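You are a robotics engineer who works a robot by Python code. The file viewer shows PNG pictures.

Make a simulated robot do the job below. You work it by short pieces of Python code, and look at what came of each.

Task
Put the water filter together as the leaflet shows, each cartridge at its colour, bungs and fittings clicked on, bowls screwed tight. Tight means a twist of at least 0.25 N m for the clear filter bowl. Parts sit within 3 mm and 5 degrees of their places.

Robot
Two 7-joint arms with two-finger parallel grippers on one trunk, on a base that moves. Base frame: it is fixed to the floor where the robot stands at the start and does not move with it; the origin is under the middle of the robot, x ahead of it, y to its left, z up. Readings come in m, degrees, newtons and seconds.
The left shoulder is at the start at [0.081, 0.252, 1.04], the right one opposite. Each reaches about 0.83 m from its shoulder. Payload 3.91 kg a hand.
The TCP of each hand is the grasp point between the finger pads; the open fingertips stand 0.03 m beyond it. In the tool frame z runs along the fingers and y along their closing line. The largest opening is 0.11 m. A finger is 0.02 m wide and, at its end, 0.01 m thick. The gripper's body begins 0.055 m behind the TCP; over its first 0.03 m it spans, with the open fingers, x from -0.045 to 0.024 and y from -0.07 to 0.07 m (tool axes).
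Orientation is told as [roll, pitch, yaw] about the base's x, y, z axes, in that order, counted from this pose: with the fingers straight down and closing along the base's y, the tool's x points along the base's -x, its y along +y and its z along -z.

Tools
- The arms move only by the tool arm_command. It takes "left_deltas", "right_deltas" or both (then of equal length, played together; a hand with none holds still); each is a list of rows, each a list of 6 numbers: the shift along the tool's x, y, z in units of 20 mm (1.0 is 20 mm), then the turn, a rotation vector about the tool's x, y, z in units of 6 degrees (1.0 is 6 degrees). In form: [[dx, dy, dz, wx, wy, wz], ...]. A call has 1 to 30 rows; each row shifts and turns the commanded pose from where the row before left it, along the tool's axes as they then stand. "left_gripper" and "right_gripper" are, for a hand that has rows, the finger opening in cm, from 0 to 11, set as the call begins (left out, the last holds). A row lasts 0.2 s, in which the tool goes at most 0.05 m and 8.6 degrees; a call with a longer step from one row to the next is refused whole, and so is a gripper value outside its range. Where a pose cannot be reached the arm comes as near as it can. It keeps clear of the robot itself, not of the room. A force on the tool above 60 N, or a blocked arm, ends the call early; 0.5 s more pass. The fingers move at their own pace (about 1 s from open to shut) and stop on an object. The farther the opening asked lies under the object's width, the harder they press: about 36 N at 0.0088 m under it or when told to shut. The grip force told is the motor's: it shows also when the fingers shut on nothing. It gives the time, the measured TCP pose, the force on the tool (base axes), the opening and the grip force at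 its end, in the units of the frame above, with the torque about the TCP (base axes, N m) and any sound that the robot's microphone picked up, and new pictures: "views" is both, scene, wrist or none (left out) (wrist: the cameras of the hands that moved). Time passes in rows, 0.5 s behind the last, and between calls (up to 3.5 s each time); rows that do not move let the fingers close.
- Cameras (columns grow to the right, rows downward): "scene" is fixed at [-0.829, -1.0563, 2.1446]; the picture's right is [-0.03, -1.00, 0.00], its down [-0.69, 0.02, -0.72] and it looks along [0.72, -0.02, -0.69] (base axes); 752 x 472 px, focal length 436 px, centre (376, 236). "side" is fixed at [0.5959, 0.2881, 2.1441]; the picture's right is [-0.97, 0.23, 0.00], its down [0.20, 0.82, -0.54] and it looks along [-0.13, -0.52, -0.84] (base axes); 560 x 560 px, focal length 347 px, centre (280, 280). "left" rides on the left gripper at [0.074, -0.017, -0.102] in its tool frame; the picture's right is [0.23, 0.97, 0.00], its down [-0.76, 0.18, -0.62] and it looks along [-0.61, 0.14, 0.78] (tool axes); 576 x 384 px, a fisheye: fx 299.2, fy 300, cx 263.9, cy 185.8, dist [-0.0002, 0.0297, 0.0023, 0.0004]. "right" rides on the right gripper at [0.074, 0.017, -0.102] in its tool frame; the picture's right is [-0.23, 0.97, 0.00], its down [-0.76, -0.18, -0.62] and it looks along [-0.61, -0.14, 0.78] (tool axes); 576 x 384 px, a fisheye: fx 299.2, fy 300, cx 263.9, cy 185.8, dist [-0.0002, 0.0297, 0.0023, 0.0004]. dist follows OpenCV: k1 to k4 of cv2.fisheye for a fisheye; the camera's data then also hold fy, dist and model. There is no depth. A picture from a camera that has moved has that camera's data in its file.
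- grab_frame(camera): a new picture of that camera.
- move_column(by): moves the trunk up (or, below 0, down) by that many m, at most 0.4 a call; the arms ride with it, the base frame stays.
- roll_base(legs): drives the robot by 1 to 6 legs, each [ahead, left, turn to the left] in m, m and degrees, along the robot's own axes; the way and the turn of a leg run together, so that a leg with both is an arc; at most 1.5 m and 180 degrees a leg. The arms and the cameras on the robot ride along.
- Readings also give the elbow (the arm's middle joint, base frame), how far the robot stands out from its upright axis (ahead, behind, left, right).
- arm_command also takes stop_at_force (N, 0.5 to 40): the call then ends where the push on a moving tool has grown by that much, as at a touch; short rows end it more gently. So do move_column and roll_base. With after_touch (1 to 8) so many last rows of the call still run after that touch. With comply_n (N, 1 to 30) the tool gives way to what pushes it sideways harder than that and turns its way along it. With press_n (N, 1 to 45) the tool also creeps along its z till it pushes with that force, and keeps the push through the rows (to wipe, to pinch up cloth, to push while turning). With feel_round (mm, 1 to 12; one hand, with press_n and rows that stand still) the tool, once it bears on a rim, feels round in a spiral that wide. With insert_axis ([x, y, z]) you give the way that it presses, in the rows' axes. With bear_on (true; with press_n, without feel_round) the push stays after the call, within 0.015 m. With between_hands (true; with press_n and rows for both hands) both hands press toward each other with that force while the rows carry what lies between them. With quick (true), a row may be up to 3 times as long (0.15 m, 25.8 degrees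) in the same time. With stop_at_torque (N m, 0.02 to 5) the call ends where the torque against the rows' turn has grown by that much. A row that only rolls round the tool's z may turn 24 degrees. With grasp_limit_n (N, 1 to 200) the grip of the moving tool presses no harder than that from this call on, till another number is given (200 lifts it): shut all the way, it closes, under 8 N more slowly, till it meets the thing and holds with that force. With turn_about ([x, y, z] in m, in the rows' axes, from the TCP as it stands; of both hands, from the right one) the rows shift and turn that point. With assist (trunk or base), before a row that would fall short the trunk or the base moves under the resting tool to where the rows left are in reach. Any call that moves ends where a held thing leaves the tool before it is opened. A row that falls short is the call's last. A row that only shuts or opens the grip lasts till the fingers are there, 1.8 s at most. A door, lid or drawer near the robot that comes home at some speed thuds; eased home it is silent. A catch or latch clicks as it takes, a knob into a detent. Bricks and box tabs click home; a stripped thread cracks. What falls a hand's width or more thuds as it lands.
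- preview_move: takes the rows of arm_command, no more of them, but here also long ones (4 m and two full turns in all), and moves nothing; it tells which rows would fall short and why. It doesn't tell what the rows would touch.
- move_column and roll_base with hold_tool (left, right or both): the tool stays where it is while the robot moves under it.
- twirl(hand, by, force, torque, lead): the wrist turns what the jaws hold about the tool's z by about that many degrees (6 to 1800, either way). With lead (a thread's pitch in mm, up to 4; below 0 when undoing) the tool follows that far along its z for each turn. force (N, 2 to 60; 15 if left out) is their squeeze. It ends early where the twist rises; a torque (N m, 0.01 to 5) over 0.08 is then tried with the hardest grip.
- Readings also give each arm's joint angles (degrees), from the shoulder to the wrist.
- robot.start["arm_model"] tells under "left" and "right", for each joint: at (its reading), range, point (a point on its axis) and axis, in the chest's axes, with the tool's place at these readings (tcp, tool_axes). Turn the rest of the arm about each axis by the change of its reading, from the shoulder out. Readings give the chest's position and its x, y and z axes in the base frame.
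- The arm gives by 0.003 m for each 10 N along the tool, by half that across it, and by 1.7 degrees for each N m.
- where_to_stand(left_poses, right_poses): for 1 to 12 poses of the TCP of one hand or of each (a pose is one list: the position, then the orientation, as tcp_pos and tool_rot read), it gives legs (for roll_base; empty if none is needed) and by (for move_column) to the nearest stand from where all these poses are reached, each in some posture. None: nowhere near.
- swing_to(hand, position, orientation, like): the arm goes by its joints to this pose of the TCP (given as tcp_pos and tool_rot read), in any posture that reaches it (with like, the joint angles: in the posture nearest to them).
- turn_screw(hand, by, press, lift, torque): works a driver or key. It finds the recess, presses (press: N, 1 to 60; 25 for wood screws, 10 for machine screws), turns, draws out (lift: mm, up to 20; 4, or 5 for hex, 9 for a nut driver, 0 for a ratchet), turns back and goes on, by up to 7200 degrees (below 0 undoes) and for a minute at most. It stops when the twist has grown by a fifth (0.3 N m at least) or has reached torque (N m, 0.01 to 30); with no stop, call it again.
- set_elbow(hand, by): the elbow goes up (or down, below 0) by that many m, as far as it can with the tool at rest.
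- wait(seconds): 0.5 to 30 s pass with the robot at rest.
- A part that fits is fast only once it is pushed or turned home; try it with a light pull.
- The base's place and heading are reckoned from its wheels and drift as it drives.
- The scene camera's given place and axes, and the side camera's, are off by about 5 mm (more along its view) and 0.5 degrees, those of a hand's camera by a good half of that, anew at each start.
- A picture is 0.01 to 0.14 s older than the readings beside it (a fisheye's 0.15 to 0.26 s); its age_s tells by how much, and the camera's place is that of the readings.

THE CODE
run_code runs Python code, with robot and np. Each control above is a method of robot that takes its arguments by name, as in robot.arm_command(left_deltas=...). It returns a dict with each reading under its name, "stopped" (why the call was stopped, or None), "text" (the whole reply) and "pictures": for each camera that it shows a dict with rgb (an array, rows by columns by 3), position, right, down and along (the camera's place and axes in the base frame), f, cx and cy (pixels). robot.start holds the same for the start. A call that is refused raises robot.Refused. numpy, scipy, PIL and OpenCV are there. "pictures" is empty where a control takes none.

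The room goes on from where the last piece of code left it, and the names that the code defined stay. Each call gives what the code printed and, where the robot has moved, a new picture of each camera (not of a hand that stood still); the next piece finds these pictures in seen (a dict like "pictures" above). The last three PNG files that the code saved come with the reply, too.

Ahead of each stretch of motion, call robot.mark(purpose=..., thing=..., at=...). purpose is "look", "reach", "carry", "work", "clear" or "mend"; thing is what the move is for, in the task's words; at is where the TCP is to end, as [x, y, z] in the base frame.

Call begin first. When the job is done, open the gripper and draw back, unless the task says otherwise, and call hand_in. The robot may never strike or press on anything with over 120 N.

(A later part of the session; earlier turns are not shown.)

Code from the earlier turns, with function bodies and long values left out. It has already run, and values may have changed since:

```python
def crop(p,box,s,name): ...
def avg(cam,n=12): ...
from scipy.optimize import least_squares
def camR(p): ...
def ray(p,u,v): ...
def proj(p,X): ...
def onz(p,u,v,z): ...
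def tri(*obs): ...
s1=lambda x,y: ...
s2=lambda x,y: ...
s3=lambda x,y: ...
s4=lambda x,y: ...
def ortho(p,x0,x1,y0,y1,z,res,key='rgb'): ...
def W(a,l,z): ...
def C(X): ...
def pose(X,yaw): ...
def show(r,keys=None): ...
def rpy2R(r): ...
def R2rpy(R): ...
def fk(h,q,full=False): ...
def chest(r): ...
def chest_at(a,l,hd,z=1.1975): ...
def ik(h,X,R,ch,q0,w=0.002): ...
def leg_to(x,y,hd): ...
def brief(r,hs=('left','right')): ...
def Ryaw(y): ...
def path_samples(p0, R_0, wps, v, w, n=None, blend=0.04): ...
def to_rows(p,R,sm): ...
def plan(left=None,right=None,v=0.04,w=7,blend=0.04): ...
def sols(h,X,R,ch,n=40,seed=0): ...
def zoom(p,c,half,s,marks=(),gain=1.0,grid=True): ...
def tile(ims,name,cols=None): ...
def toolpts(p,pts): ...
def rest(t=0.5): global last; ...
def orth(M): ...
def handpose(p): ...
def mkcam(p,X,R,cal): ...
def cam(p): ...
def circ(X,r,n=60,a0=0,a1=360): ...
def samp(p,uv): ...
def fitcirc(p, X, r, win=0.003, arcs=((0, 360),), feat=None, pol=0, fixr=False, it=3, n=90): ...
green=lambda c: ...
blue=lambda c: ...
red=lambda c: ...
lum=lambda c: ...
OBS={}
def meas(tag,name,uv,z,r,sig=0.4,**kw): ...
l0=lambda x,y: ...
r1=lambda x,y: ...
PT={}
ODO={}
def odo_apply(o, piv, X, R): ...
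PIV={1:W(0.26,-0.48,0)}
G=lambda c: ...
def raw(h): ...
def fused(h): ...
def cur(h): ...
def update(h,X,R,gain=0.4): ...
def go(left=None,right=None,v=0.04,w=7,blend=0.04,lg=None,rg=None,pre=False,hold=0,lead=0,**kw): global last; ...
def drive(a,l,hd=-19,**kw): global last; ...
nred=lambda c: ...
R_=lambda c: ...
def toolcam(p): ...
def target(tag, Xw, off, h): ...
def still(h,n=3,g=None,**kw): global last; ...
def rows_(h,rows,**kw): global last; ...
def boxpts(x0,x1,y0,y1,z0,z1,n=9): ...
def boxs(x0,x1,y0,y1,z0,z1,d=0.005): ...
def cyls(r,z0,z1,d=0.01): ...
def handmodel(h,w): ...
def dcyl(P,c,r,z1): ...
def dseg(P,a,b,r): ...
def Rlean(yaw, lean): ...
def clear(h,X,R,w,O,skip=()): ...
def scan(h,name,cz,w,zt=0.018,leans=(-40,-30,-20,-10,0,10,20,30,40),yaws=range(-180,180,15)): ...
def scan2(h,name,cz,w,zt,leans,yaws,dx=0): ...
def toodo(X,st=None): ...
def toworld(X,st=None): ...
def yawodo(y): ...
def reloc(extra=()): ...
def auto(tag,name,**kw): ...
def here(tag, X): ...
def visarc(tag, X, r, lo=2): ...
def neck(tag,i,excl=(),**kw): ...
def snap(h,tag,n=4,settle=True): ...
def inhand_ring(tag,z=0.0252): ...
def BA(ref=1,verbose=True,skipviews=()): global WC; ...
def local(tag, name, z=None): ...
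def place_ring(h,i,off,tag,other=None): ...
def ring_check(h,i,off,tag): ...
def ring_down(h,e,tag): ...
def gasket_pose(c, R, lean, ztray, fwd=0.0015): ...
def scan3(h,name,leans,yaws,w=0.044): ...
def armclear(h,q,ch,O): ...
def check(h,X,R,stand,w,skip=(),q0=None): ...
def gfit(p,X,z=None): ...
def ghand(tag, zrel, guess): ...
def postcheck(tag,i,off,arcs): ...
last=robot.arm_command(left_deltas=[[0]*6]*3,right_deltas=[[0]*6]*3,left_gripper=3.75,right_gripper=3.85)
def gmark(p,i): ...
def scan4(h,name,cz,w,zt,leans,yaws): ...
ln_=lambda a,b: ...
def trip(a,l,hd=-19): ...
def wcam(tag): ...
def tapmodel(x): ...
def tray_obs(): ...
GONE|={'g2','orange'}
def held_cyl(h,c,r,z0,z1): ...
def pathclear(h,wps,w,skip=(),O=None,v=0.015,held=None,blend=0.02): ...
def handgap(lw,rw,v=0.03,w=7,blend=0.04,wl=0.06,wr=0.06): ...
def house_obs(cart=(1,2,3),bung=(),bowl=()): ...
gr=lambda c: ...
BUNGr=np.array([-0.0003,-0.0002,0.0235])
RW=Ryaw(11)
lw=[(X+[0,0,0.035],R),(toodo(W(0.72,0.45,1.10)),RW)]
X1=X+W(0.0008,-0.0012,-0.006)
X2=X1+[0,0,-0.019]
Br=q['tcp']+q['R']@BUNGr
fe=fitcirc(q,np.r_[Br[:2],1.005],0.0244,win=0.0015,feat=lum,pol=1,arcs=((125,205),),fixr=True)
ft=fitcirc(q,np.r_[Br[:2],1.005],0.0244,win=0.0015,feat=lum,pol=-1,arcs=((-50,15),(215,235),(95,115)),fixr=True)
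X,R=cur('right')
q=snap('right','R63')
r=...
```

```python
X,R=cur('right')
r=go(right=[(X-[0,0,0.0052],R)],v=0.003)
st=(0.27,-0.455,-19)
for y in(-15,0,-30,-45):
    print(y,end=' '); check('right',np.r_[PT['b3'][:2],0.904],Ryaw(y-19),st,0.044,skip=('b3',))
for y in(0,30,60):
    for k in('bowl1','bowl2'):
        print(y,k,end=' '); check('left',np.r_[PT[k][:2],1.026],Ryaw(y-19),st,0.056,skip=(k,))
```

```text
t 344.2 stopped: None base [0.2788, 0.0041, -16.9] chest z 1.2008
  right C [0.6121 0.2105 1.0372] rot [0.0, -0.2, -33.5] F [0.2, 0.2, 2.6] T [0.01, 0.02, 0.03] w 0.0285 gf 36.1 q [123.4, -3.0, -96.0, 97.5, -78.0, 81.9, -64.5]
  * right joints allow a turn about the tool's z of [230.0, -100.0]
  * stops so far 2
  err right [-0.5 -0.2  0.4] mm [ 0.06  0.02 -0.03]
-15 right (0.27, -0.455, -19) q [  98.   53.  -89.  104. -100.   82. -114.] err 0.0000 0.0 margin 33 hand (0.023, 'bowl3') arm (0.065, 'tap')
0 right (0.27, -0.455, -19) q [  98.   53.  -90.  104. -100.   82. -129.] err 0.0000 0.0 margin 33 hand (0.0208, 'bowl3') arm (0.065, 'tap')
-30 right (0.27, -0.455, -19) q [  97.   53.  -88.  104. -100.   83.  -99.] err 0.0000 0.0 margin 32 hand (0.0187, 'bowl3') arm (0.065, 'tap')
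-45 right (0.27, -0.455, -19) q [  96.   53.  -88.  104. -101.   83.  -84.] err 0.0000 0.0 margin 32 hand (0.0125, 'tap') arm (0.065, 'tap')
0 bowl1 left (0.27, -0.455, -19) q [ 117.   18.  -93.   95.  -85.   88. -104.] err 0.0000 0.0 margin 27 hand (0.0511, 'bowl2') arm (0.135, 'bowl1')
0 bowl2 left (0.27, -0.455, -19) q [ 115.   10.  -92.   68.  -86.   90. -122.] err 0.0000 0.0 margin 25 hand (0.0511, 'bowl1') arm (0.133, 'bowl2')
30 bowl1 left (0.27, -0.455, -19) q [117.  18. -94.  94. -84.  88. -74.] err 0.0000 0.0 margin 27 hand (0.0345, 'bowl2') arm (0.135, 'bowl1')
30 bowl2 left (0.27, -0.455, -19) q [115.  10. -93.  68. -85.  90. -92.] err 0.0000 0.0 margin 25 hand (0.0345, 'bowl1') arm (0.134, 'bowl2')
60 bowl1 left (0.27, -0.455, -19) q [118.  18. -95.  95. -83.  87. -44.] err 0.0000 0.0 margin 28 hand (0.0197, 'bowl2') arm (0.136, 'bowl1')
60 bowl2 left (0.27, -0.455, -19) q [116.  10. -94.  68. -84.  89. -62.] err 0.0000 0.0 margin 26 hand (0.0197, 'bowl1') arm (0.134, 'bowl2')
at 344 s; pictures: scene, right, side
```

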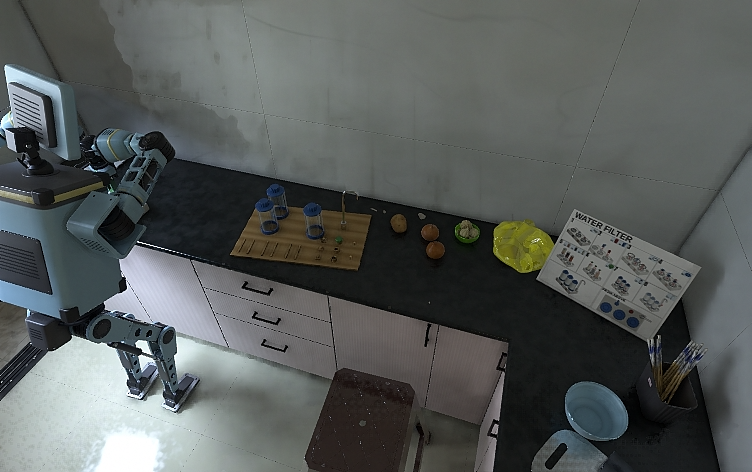

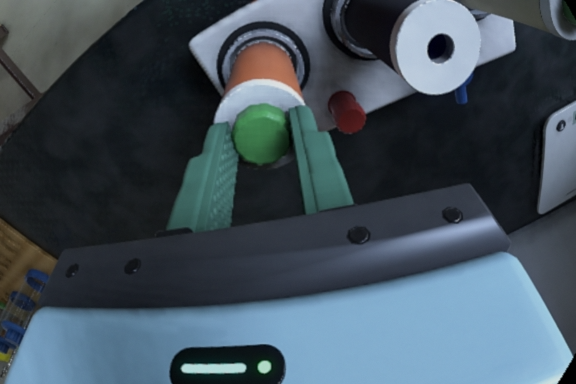

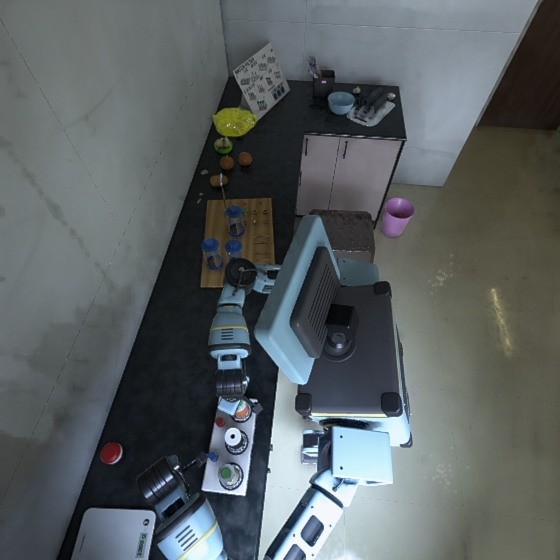

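```python
X,R=cur('right'); Xl,Rl=cur('left')
b0=C(toworld(np.r_[last['robot x, y, heading'][:2],0])); st=np.array([0.27,-0.425,0]); sh=b0-st
rw=[(X+[0,0,0.045],R),(toodo(W(*(C(PT['b3'])*[1,1,0]+sh+[-0.005,0,1.078]))),R)]
lw=[(toodo(W(*(C(PT['bowl1'])*[1,1,0]+sh+[0,0,1.10]))),Ryaw(-9))]
print(handgap(lw,rw,v=0.04,wl=0.056,wr=0.044,blend=0.025),pathclear('left',lw,0.056,O=house_obs(bung=(1,3))))
r=go(left=lw,right=rw,v=0.04,blend=0.025,pre=True)
if 'every row' in r['text']:
    robot.mark(purpose='clear',thing='green bung',at=[float(x) for x in rw[-1][0]])
    r=go(left=lw,right=rw,v=0.04,blend=0.025,rg=4.4,lead=2)
    robot.mark(purpose='reach',thing='green bung and clear filter bowl',at=[float(x) for x in toodo(np.r_[PT['b3'][:2],0.905])])
    trip(0.27,-0.425)
    q=snap('right','R65'); p=snap('left','L53')
    tile([zoom(q,(288,110),(130,110),3,marks=[proj(q,circ(toodo(PT['b3']),0.0145,20))],gain=1.3),zoom(p,(262,110),(130,110),3,marks=[proj(p,circ(toodo(PT[k]),0.019,20)) for k in('bowl1','bowl2')],gain=1.3)],'b.png')
```

```text
[0.093, 0.079, 0.083, 0.091, 0.102, 0.114, 0.126, 0.14, 0.15, 0.159, 0.17, 0.179, 0.188, 0.192] ((0.0845, 'c1'), None)
14 rows: every row is in reach
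t 348.1 stopped: None base [0.2788, 0.0041, -16.9] chest z 1.2011
  left C [0.735  0.1118 1.1007] rot [-0.2, 0.0, -9.1] F [-0.1, -0.1, -0.1] T [0.01, 0.01, 0.0] w 0.0561 gf 0.1 q [117.4, 11.2, -82.4, 87.7, -83.4, 99.0, -94.6]
  right C [ 0.7446 -0.2008  1.0774] rot [0.0, -0.1, -33.5] F [-0.2, 0.4, 0.2] T [0.03, -0.04, -0.04] w 0.0444 gf 0.1 q [124.6, 58.8, -95.5, 105.9, -81.2, 94.3, -116.3]
  * left joints allow a turn about the tool's z of [70.0, -270.0]
  * right joints allow a turn about the tool's z of [290.0, -50.0]
  * stops so far 2
  err left [-0.7  0.1  0.6] mm [-0.2   0.07 -0.11]
  err right [ 0.4  1.1 -0.7] mm [ 0.08  0.07 -0.02]
leg [ 0.003 -0.53  -0.389]
t 353.4 stopped: None base [0.1325, -0.4886, -17.0] chest z 1.2003
  left C [ 0.7554 -0.4041  1.1002] rot [-0.2, 0.0, -9.2] F [0.0, -0.8, 0.5] T [0.02, 0.02, 0.03] w 0.0561 gf 0.2 q [117.4, 11.2, -82.4, 87.8, -83.4, 99.0, -94.6]
  right C [ 0.7651 -0.7173  1.0775] rot [0.0, -0.2, -33.6] F [1.0, -0.3, -0.2] T [0.0, -0.01, 0.0] w 0.0444 gf 0.1 q [124.6, 58.7, -95.5, 106.0, -81.3, 94.3, -116.2]
  * stops so far 2
predicted ODO [-0.0088  0.0133 -0.0299]
at 354 s; pictures: scene, right, left, side, b.png
```

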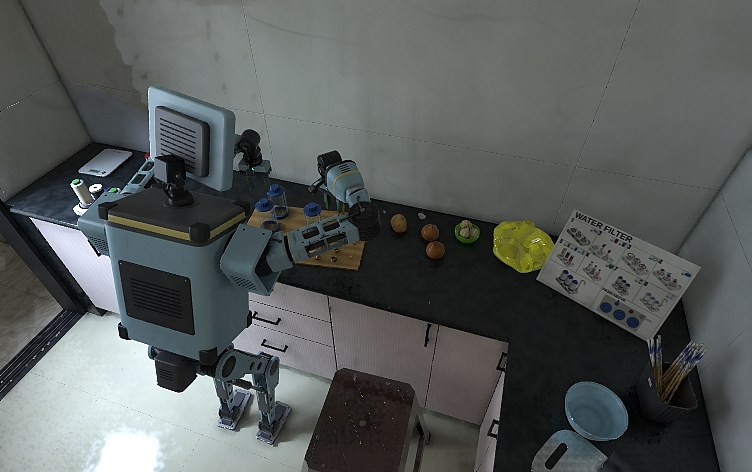

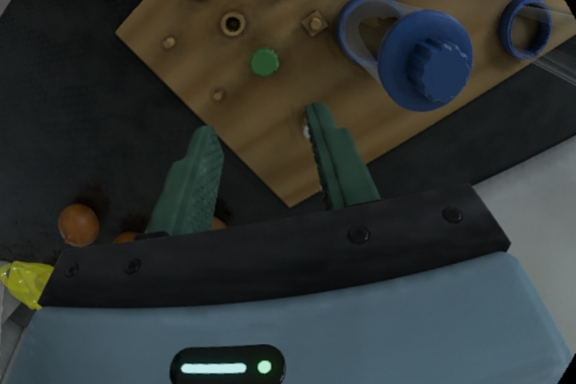

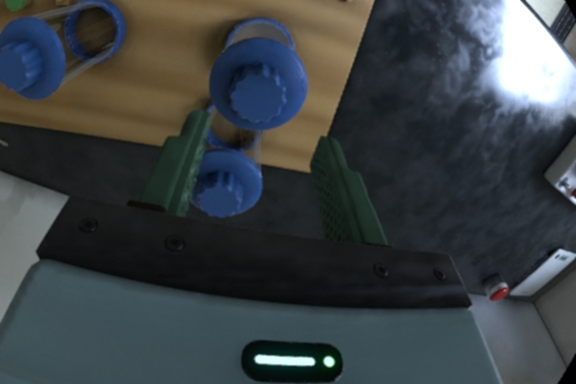

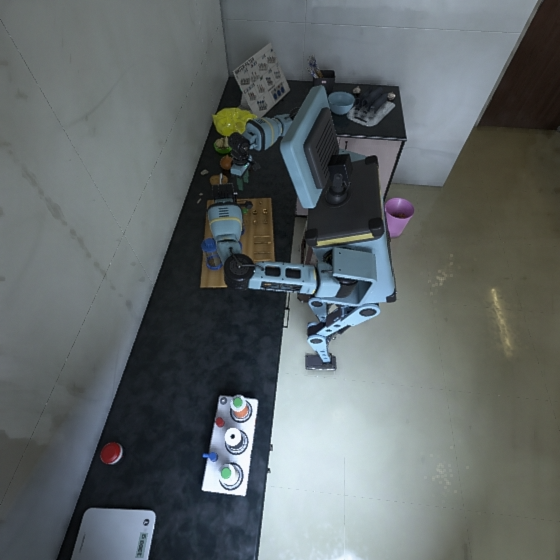

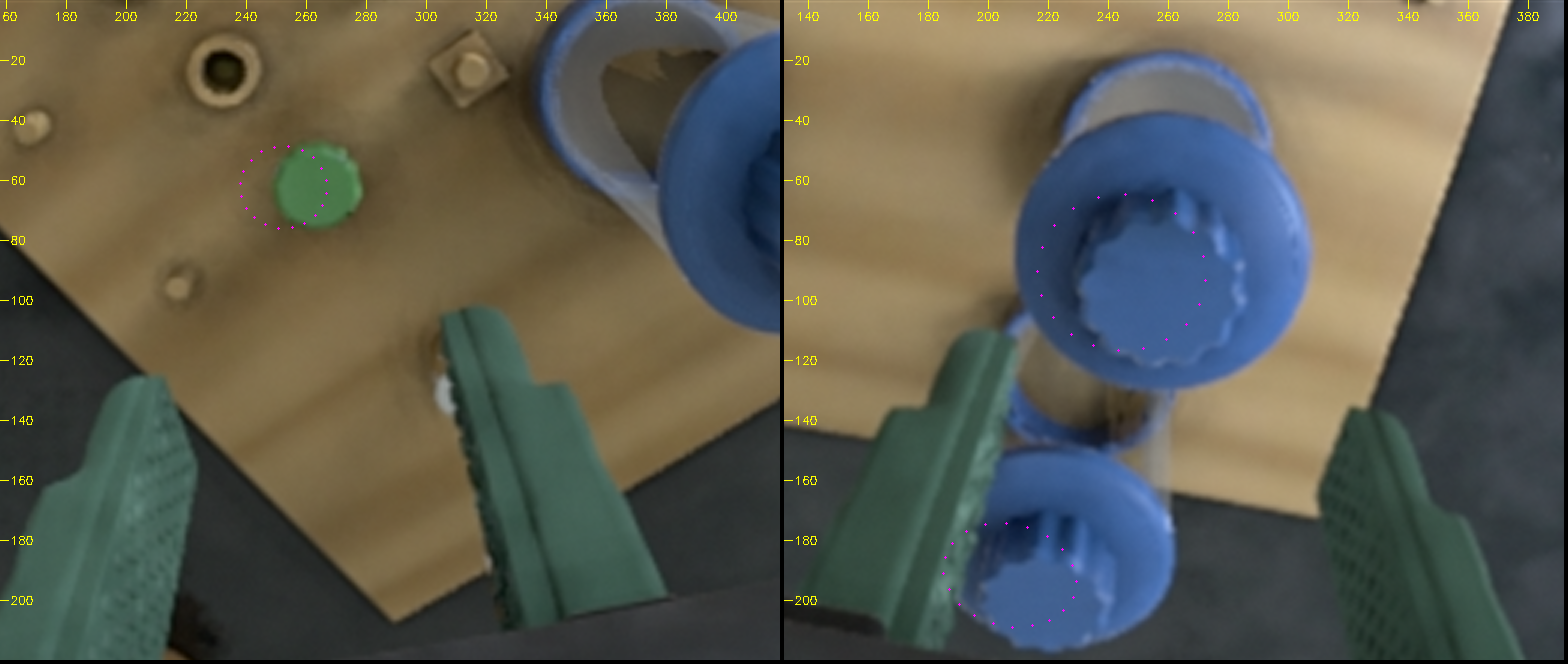

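```python
reloc([('R65','b3',264,61.5),('L53','bowl1',257.5,95.5),('L53','b3',14,2)])
im=auto('R65','b3',r=0.0145,feat=gr); 
p=cam('L53'); Xw=toodo(PT['bowl1'])
fc=fitcirc(p,np.r_[Xw[:2],0.990],0.0375,win=0.003,feat=blue,pol=-1,arcs=((-140,140),)); print('cap',(C(fc['X']-Xw)*1000).round(1),fc['r'],fc['med'])
OBS['L53','bowl1']=(*proj(p,np.r_[fc['X'][:2],PT['bowl1'][2]]),1.0); reloc()
print(C(toworld(np.r_[last['robot x, y, heading'][:2],0])), PT['bowl1'][2])
def bowlmarks(p,c,dz=0): 
    c=np.array(c)[:2]; return [proj(p,circ(np.r_[c,z+dz],r,n)) for z,r,n in((1.014,0.019,24),(0.993,0.019,24),(0.990,0.0375,50),(0.859,0.04,50),(0.875,0.04,50))]
p39=cam('L39'); p40=cam('L40')
tile([zoom(p39,(400,140),(75,80),5,marks=bowlmarks(p39,toodo(PT['bowl1'],11)),gain=1.3),zoom(p40,(440,200),(95,105),3.8,marks=bowlmarks(p40,toodo(PT['bowl1'],11)),gain=1.8)],'b.png')
tile([zoom(p39,(400,140),(75,80),5,gain=1.3),zoom(p40,(440,200),(95,105),3.8,gain=1.8)],'c.png')
```

```text
ODO 16 [-0.0089  0.0121 -0.0485] res [('R65', 'b3', [0.0, 1.0]), ('L53', 'bowl1', [0.7, 0.8]), ('L53', 'b3', [-1.4, -3.6])]
R65 b3 C [ 0.7754 -0.7215  0.8817] r 0.0147 med 0.22 n 90
cap [  1.2  -0.2 -22.7] 0.03722753396787018 0.10336859220951705
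ODO 16 [-0.0109  0.0099 -0.0427] res [('R65', 'b3', [-0.0, 0.0]), ('L53', 'bowl1', [0.3, 0.0])]
[ 0.2708 -0.4132  0.    ] 1.0126648044277928
at 354 s; pictures: b.png, c.png
```

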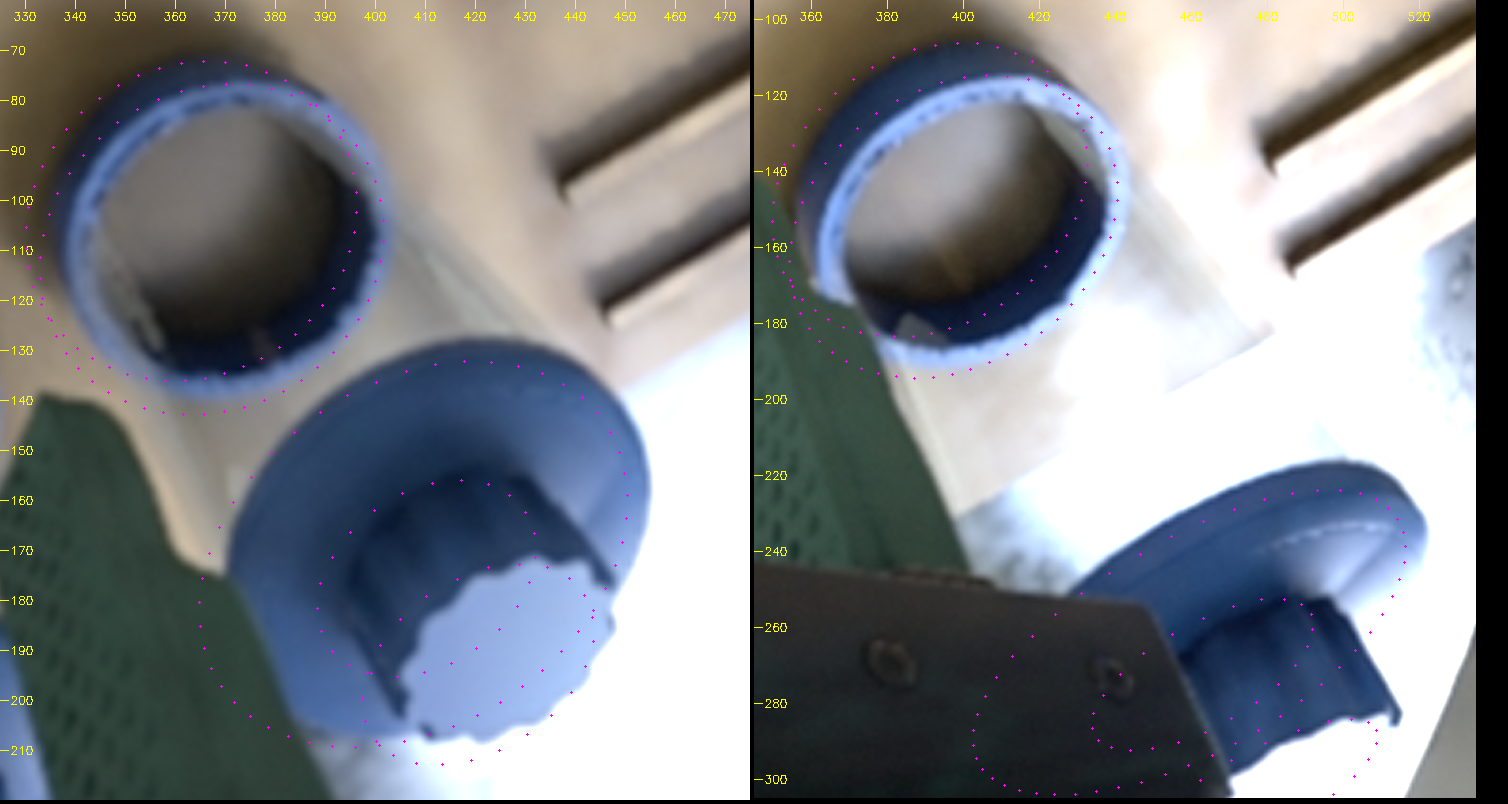

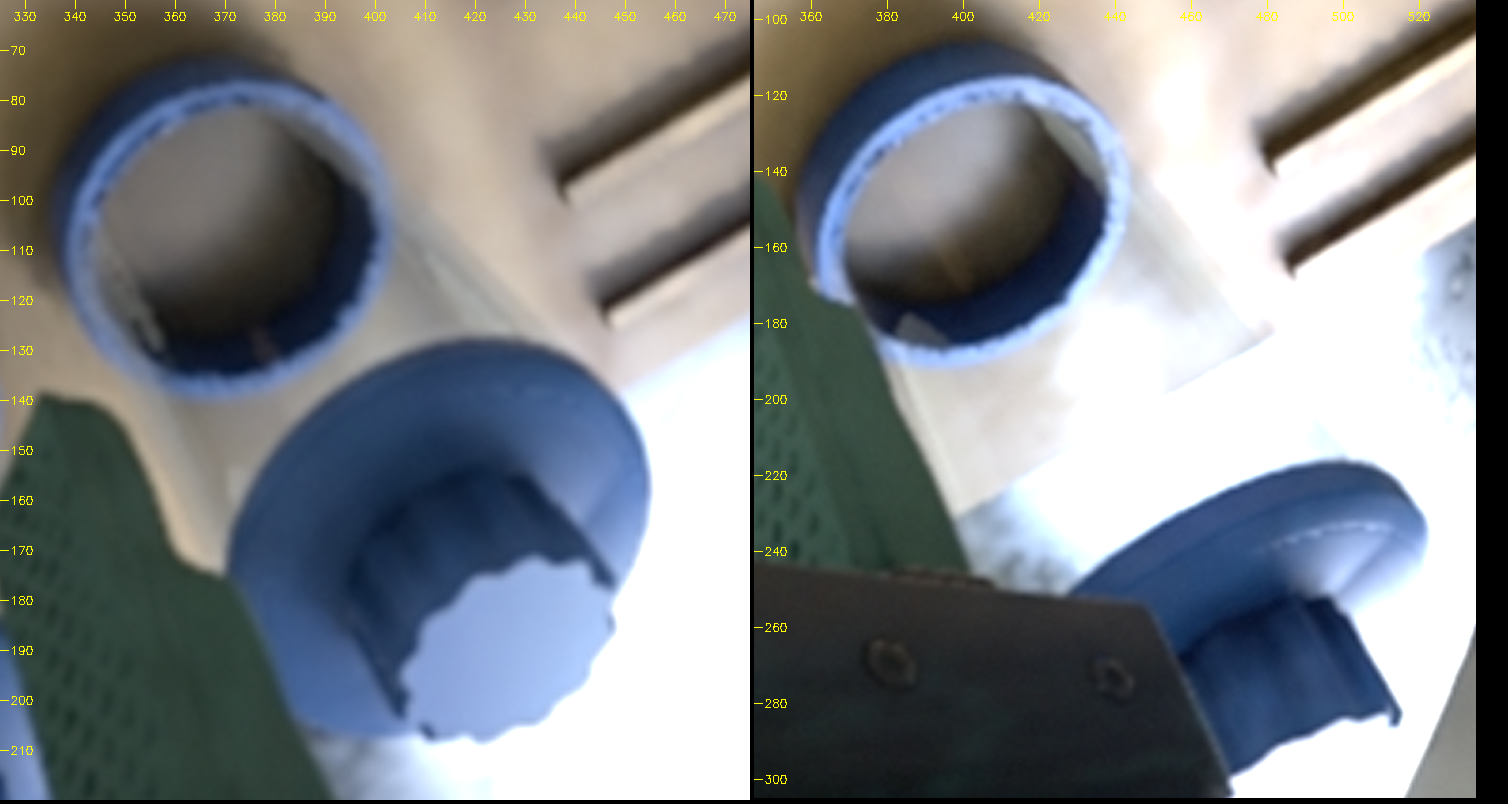

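```python
obs={'ringtop':[(p39,[(338,110),(347,88),(372,76),(398,88),(403,104),(392,129),(368,139.5),(345,130)]),(p40,[(361.5,162),(372,135),(392,119),(412,114.5),(435,124),(443.5,145),(430,174),(398,191.5),(378,185)])],
'knobtop':[(p39,[(432,171.3),(440,172.3),(447,177),(448,185),(443,195),(435,203),(422,208.5),(411,207),(405,200),(408,186),(412,180),(420,174.5)]),(p40,[(513,283),(503,283),(494,286),(483,291),(472,298)])],
'knobbase':[(p39,[(394.5,178),(402,163),(412,156.5),(421,154.5),(428.5,155)]),(p40,[(458,266),(470,258),(483,253),(495,252)])],
'capbot':[(p39,[(370.5,172),(376,155),(390,139),(405,130.5),(422,127.3),(440,131)]),(p40,[(430,250),(450,235),(470,224),(490,217.5),(503,216)])],
'ringbot':[(p39,[(335,105),(341,88),(352,77),(367,71.5)]),(p40,[(356.5,150),(364,130),(380,114),(400,106)])]}
keys=list(obs); x0=np.r_[toodo(PT['bowl1'],11)[:2],0.875,0.039,1.014,0.019,0.993,0.019,0.985,0.0375,0.859,0.039]
def res(x):
    o=[]
    for i,k in enumerate(keys):
        for pp,pts in obs[k]:
            c=proj(pp,circ(np.r_[x[:2],x[2+2*i]],x[3+2*i],720))
            o+= [np.linalg.norm(c-np.array(u),axis=1).min() for u in pts]
    return np.r_[o,(x[5]-x[7])*3000,(x[3]-x[11])*3000,(x[10]-0.8588)*1000,(x[9]-0.0373)*2000]
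s=least_squares(res,x0,x_scale=0.001,diff_step=None,jac='3-point',loss='soft_l1'); x=s.x
print(C(toworld(np.r_[x[:2],0])) if False else C(odo_apply(ODO[11],PIV[11],np.r_[x[:2],0],np.eye(3))[0]), {k:(round(x[2+2*i],4),round(x[3+2*i],4)) for i,k in enumerate(keys)},np.abs(s.fun).mean())
```

```text
[ 0.7393 -0.4235  0.    ] {'ringtop': (np.float64(0.877), np.float64(0.0376)), 'knobtop': (np.float64(1.0152), np.float64(0.0178)), 'knobbase': (np.float64(0.9954), np.float64(0.0181)), 'capbot': (np.float64(0.9884), np.float64(0.0372)), 'ringbot': (np.float64(0.8608), np.float64(0.0375))} 0.41753103252851487
at 354 s; pictures: none, as the robot has not moved
```

```python
p=cam('L53'); q=cam('R65')
X,R=cur('left'); Xr,Rr=cur('right')
Kc=X+R@(p['R'].T@(fc['X']-p['tcp'])); RW=Ryaw(-9); RB=Ryaw(-33.6)
fb=fitcirc(q,np.r_[toodo(PT['b3'])[:2],0.8795],0.0146,win=0.002,feat=gr,pol=-1); Bc=Xr+Rr@(q['R'].T@(fb['X']-q['tcp'])); print(C(Kc),C(Bc),fb['r'])
lw=[(np.r_[Kc[:2],1.07],RW),(np.r_[Kc[:2],1.029],RW)]
rw=[(np.r_[Bc[:2],1.04],RB),(np.r_[Bc[:2],0.9055],RB)]
print(pathclear('right',rw,0.044,skip=('b3',)),pathclear('left',lw,0.056,skip=('bowl1',)))
r=go(left=lw,right=rw,v=0.02,pre=True)
if 'every row' in r['text']:
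    robot.mark(purpose='reach',thing='green bung and clear filter bowl',at=[float(x) for x in rw[-1][0]])
    r=go(left=lw,right=rw,v=0.02)
    q=snap('right','R66'); p=snap('left','L54')
    tile([zoom(q,(262,135),(60,55),6,marks=[proj(q,circ(np.r_[q['tcp'][:2],0.8802],0.0145,30)),proj(q,circ(np.r_[q['tcp'][:2],0.872],0.0145,30))],gain=1.5),
          zoom(p,(262,120),(90,100),4,marks=[proj(p,circ(np.r_[p['tcp'][:2],z],r_,n)) for z,r_,n in((1.015,0.018,24),(0.9885,0.0372,50),(0.859,0.0376,50))],gain=1.3)],'b.png')
```

```text
[ 0.7571 -0.4072  0.99  ] [ 0.7759 -0.7217  0.8795] 0.014858077628274189
((0.0228, 'bowl3'), None) ((0.0474, 'bowl2'), None)
11 rows: every row is in reach
t 357.0 stopped: None base [0.1324, -0.4888, -17.0] chest z 1.2029
  left C [ 0.7578 -0.4073  1.0295] rot [-0.2, 0.0, -9.2] F [-0.7, -0.3, 1.7] T [0.01, 0.01, 0.0] w 0.0561 gf 0.1 q [110.9, 11.4, -86.8, 89.3, -89.3, 93.2, -94.2]
  right C [ 0.7758 -0.7217  0.9045] rot [0.0, -0.2, -33.6] F [0.1, 0.6, -1.5] T [0.01, -0.04, -0.02] w 0.0444 gf 0.0 q [106.4, 56.6, -102.2, 102.0, -95.5, 75.4, -117.1]
  * left joints allow a turn about the tool's z of [70.0, -270.0]
  * right joints allow a turn about the tool's z of [290.0, -50.0]
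  * stops so far 2
  err left [ 0.  -0.6 -0. ] mm [-0.14  0.08 -0.18]
  err right [-0.1  0.5 -1. ] mm [-0.09 -0.11  0.05]
at 357 s; pictures: scene, right, left, side, b.png
```

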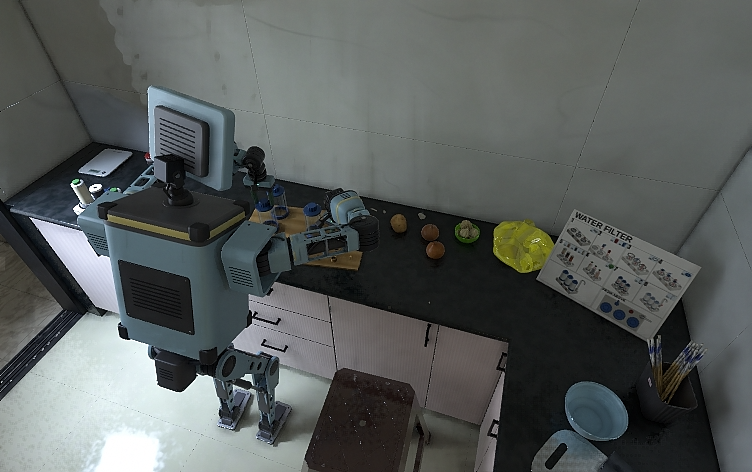

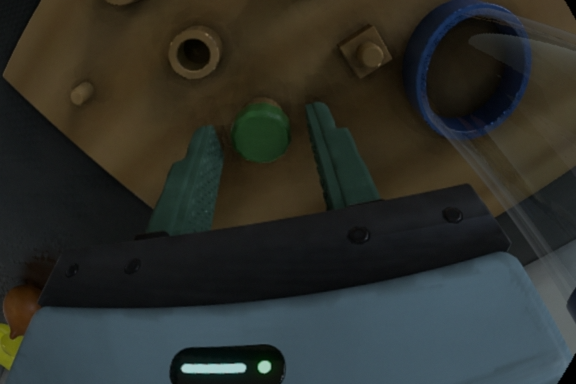

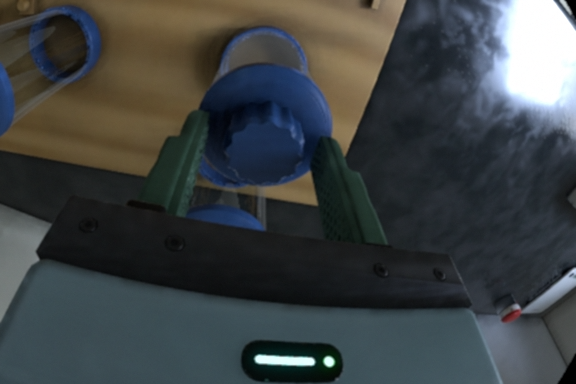

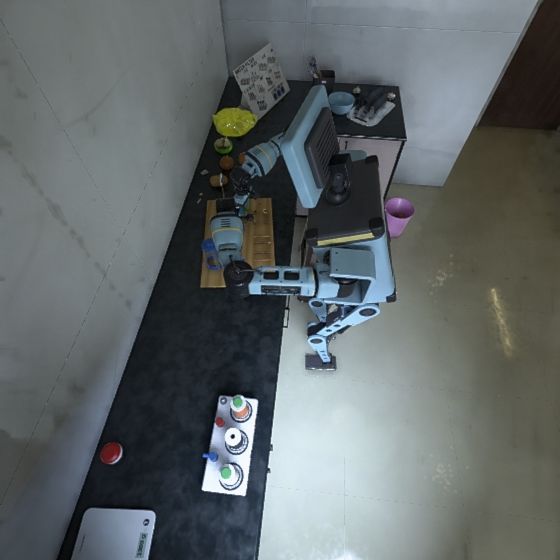

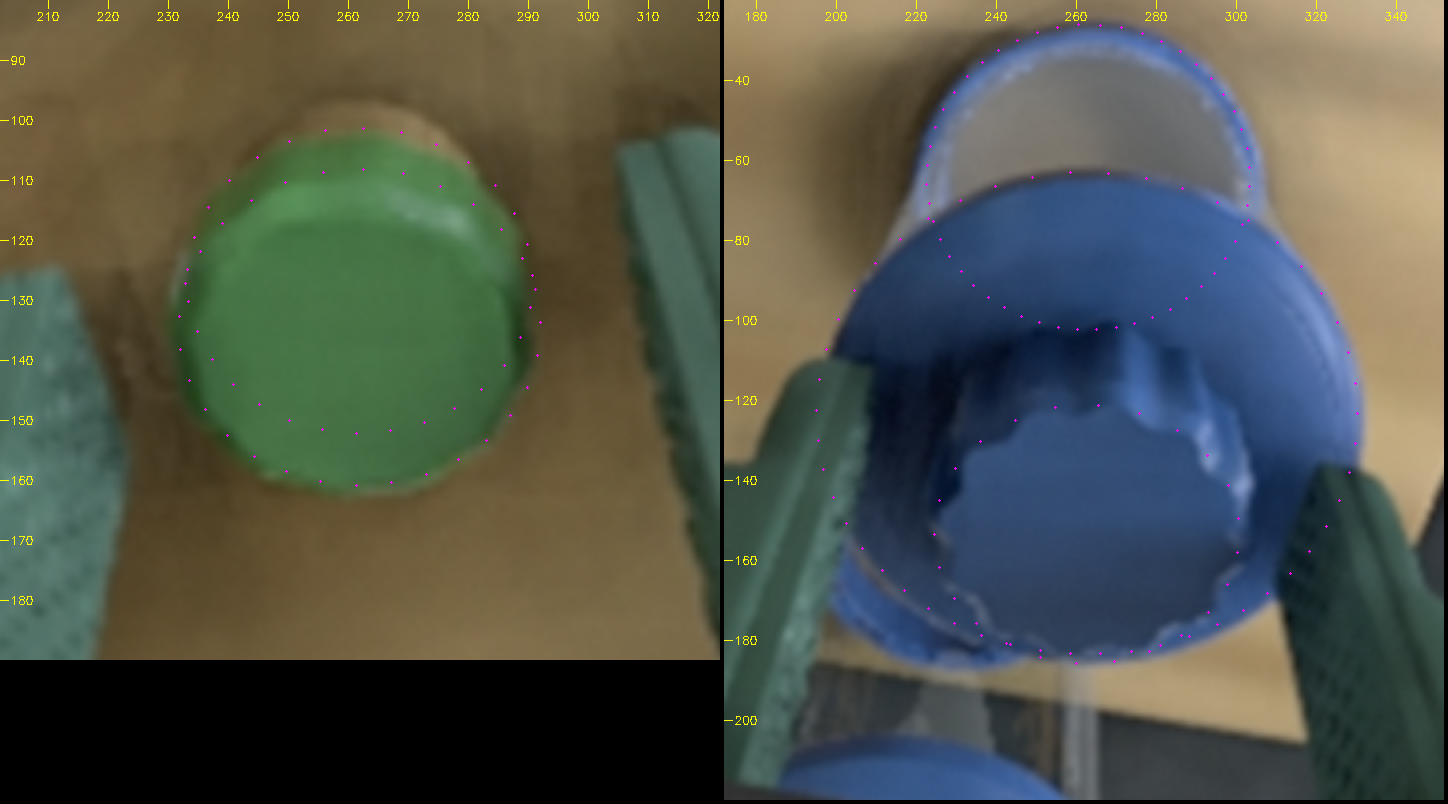

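```python
last=robot.arm_command(left_deltas=[[0]*6],right_deltas=[[0]*6],left_gripper=0,right_gripper=0); brief(last)
q=snap('right','R67'); p=snap('left','L55')
GONE|={'b3','bowl1'}
tile([zoom(q,(262,135),(60,55),6,marks=[proj(q,circ(np.r_[q['tcp'][:2],0.8802],0.0145,30)),proj(q,circ(np.r_[q['tcp'][:2],0.872],0.0145,30))],gain=1.5),
      zoom(p,(262,120),(90,100),4,marks=[proj(p,circ(np.r_[p['tcp'][:2],z],r_,n)) for z,r_,n in((1.015,0.018,24),(0.9885,0.0372,50),(0.859,0.0376,50))],gain=1.3)],'b.png')
X,R=cur('left'); Xr,Rr=cur('right')
b0=C(toworld(np.r_[last['robot x, y, heading'][:2],0])); st=np.array([0.27,0.158,0]); sh=b0-st
lw=[(X+[0,0,0.05],R),(toodo(W(*(C(PT['n1'])*[1,1,0]+sh+[0,0,1.205]))),R)]
rw=[(np.r_[Xr[:2],1.07],Rr),(toodo(W(*(sh+[0.63,0.12,1.085]))),Rr)]
print(handgap(lw,rw,v=0.035,wl=0.04,wr=0.03,blend=0.025),pathclear('right',rw,0.03,blend=0.025))
r=go(left=lw,right=rw,v=0.035,blend=0.025,pre=True)
```

```text
t 358.0 stopped: None base [0.1324, -0.4888, -17.0] chest z 1.2029
  left C [ 0.7576 -0.4071  1.0296] rot [-0.2, 0.0, -9.2] F [-0.1, 0.3, -0.3] T [-0.01, -0.02, -0.01] w 0.0388 gf 36.0 q [110.9, 11.4, -86.8, 89.3, -89.3, 93.2, -94.2]
  right C [ 0.7757 -0.7219  0.905 ] rot [0.0, -0.2, -33.6] F [-0.6, 0.3, 1.4] T [-0.03, 0.02, -0.03] w 0.0283 gf 35.5 q [106.4, 56.7, -102.2, 102.1, -95.5, 75.4, -117.1]
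  * left_mean force [0.18, 0.18, 0.08]
  * right_mean force [-0.29, -0.22, -0.2]
  * left joints allow a turn about the tool's z of [70.0, -270.0]
  * right joints allow a turn about the tool's z of [290.0, -50.0]
  * stops so far 2
[0.197, 0.198, 0.206, 0.22, 0.238, 0.247, 0.241, 0.232, 0.223, 0.215, 0.206, 0.198, 0.191, 0.183, 0.174, 0.17] ((0.0226, 'bowl3'), None)
16 rows: every row is in reach
at 359 s; pictures: scene, right, left, side, b.png
```

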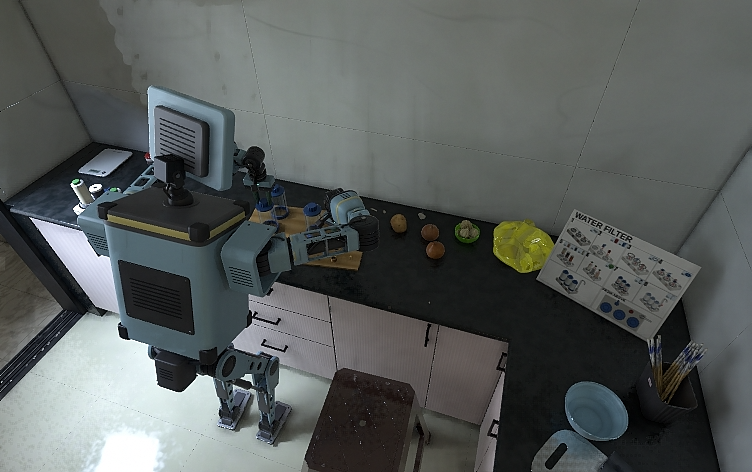

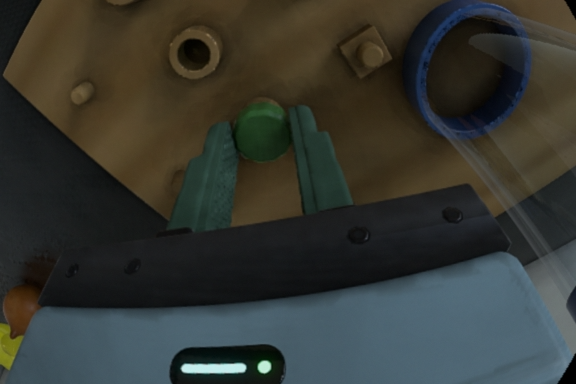

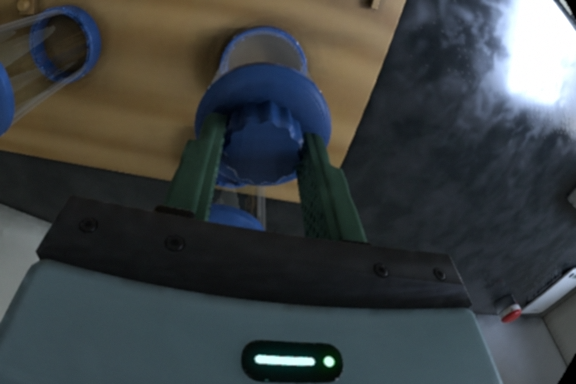

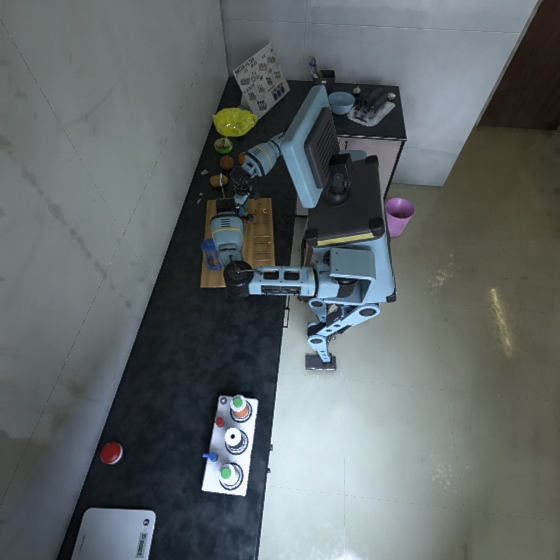

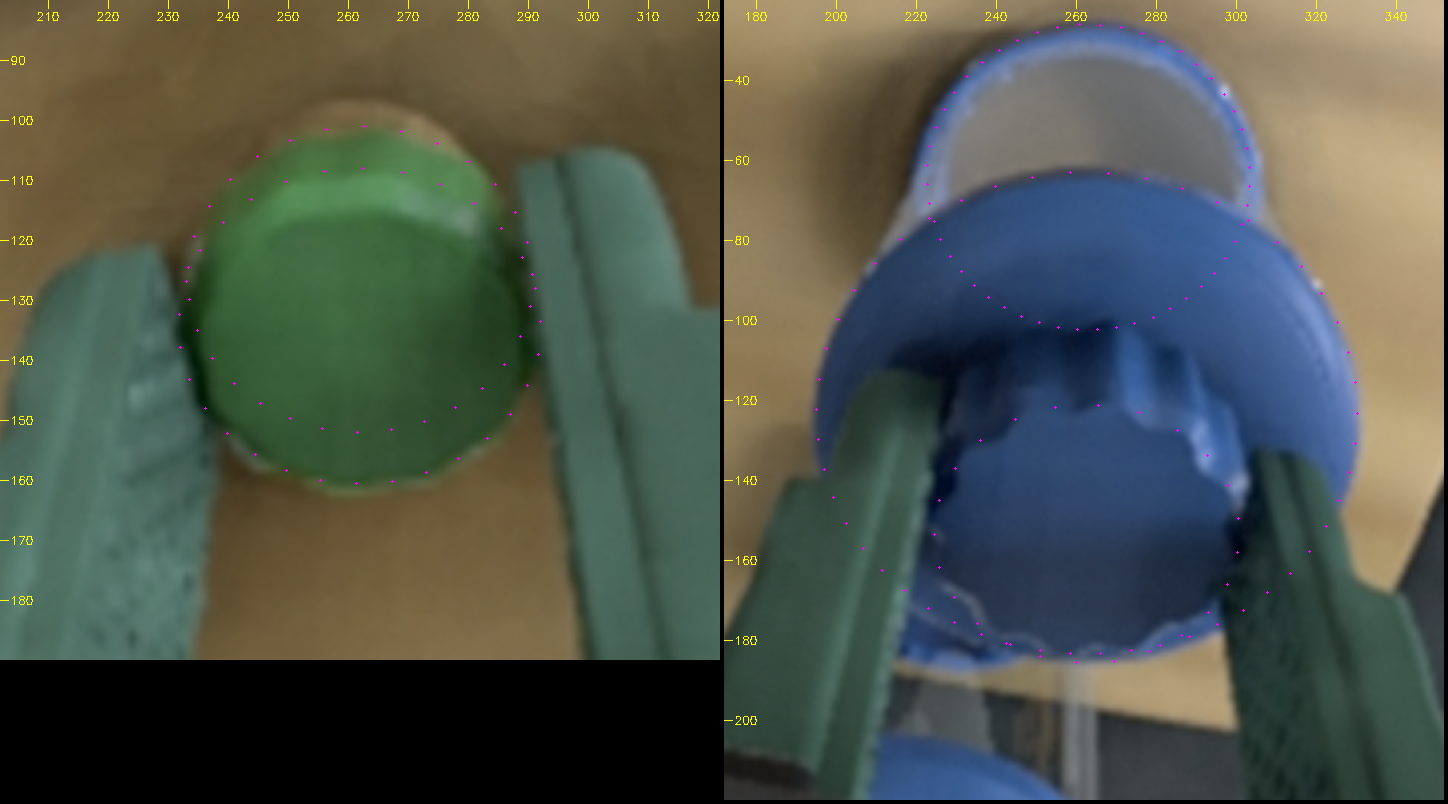

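```python
BUNGr=q['R'].T@(np.r_[q['tcp'][:2],0.8802]-q['tcp'])+np.array([-0.0005,-0.0002,0]); print(BUNGr)
BOWLl=p['R'].T@(np.r_[p['tcp'][:2],0.859]-p['tcp']); print(BOWLl)
lw=[(X+[0,0,0.05],R),(toodo(W(*(sh+[0.78,0.52,1.20]))),R)]
rw=[(np.r_[Xr[:2],1.075],Rr),(toodo(W(*(sh+[0.625,0.30,1.088]))),Rr)]
print(handgap(lw,rw,v=0.038,wl=0.04,wr=0.03,blend=0.025),pathclear('right',rw,0.03,blend=0.025,held=cyls(0.015,0.02,0.047,0.01)),pathclear('left',lw,0.04,blend=0.025,held=cyls(0.038,0.03,0.171,0.01)))
r=go(left=lw,right=rw,v=0.038,blend=0.025,pre=True)
```

```text
[-0.0004 -0.0002  0.0248]
[-0.0002  0.0005  0.1701]
[0.197, 0.198, 0.207, 0.224, 0.244, 0.245, 0.233, 0.222, 0.212, 0.202, 0.194, 0.186, 0.174, 0.162, 0.151, 0.141, 0.132, 0.124, 0.121] ((0.0226, 'bowl3'), (0.0229, 'bowl3')) ((0.0473, 'bowl2'), (0.017, 'bowl2'))
19 rows: every row is in reach
at 359 s; pictures: scene, side
```

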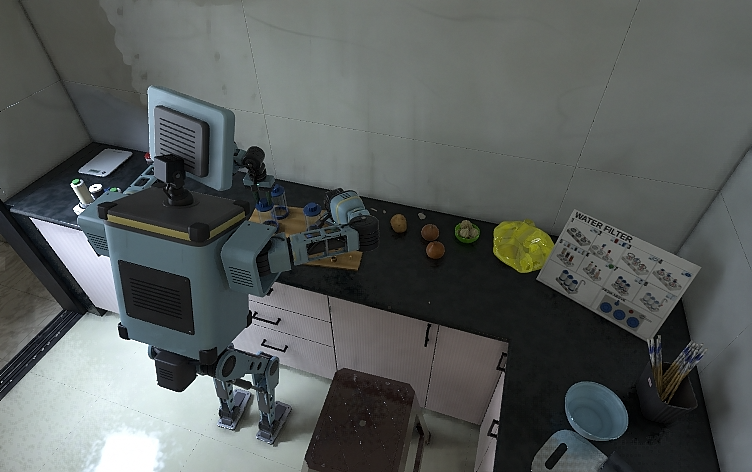

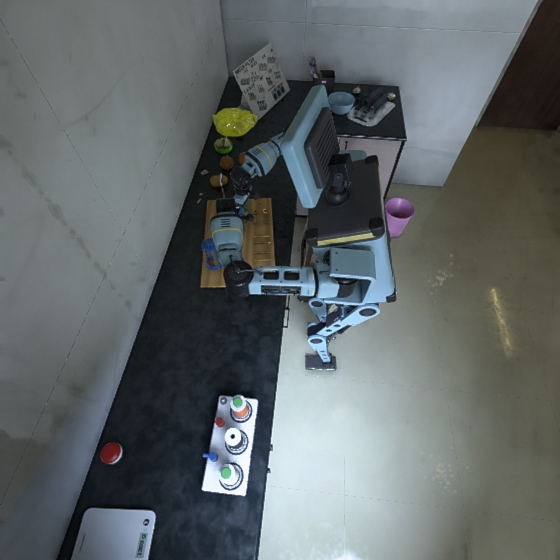

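```python
lw=[(X+[0,0,0.05],R),(toodo(W(*(sh+[0.76,0.52,1.20]))),R)]
robot.mark(purpose='carry',thing='green bung and clear filter bowl',at=[float(x) for x in toodo(np.r_[PT['n2'][:2],1.04])])
r=go(left=lw,right=rw,v=0.036,blend=0.025)
print('elbow',C(toworld(np.array(r['left_elbow'])))-sh)
if not r['stopped'] and r['left_grip_width']>0.035 and r['right_grip_width']>0.026:
    trip(0.27,0.16)
    q=snap('right','R68'); p=snap('left','L56')
    tile([zoom(q,(288,110),(130,110),3,marks=[proj(q,circ(toodo(PT['c2']),0.0244,40))]),zoom(p,(262,120),(90,100),3.3,marks=[proj(p,circ(p['tcp']+p['R']@BOWLl+[0,0,z-0.859],r_,n)) for z,r_,n in((1.015,0.018,24),(0.9885,0.0372,50),(0.859,0.0376,50))],gain=1.3)],'b.png')
```

```text
t 363.0 stopped: None base [0.1324, -0.4888, -17.0] chest z 1.201
  left C [ 0.7601 -0.0364  1.2014] rot [-0.2, 0.0, -9.2] F [0.5, 0.1, -1.4] T [-0.01, 0.01, 0.05] w 0.0385 gf 36.2 q [136.4, 56.2, -92.6, 90.0, -74.9, 108.7, -136.1]
  right C [ 0.6328 -0.261   1.0898] rot [0.1, 0.1, -33.5] F [-0.5, 0.1, -0.1] T [0.01, -0.01, -0.01] w 0.0282 gf 36.3 q [126.5, -10.1, -90.5, 86.3, -73.9, 87.8, -67.4]
  * left joints allow a turn about the tool's z of [30.0, -310.0]
  * right joints allow a turn about the tool's z of [110.0, -100.0]
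  * stops so far 2
  err left [0.9 0.2 1.7] mm [-0.1   0.02 -0.1 ]
  err right [0.5 0.6 1.8] mm [0.09 0.02 0.01]
elbow [0.5113 0.6668 1.2846]
leg [-0.003  0.573  0.449]
t 368.3 stopped: None base [0.2947, 0.0479, -16.6] chest z 1.2011
  left C [0.733  0.5288 1.2001] rot [-0.3, 0.0, -8.6] F [0.5, 0.4, -0.8] T [0.0, -0.01, 0.02] w 0.0385 gf 35.8 q [136.3, 56.2, -92.6, 90.0, -74.9, 108.7, -136.1]
  right C [0.609  0.3002 1.0897] rot [-0.1, 0.0, -33.3] F [0.1, 0.3, -0.1] T [0.02, 0.04, 0.01] w 0.0282 gf 36.0 q [126.5, -10.0, -90.6, 86.4, -73.9, 87.7, -67.3]
  * stops so far 2
predicted ODO [ 0.0119  0.0025 -0.0427]
at 369 s; pictures: scene, right, left, side, b.png
```

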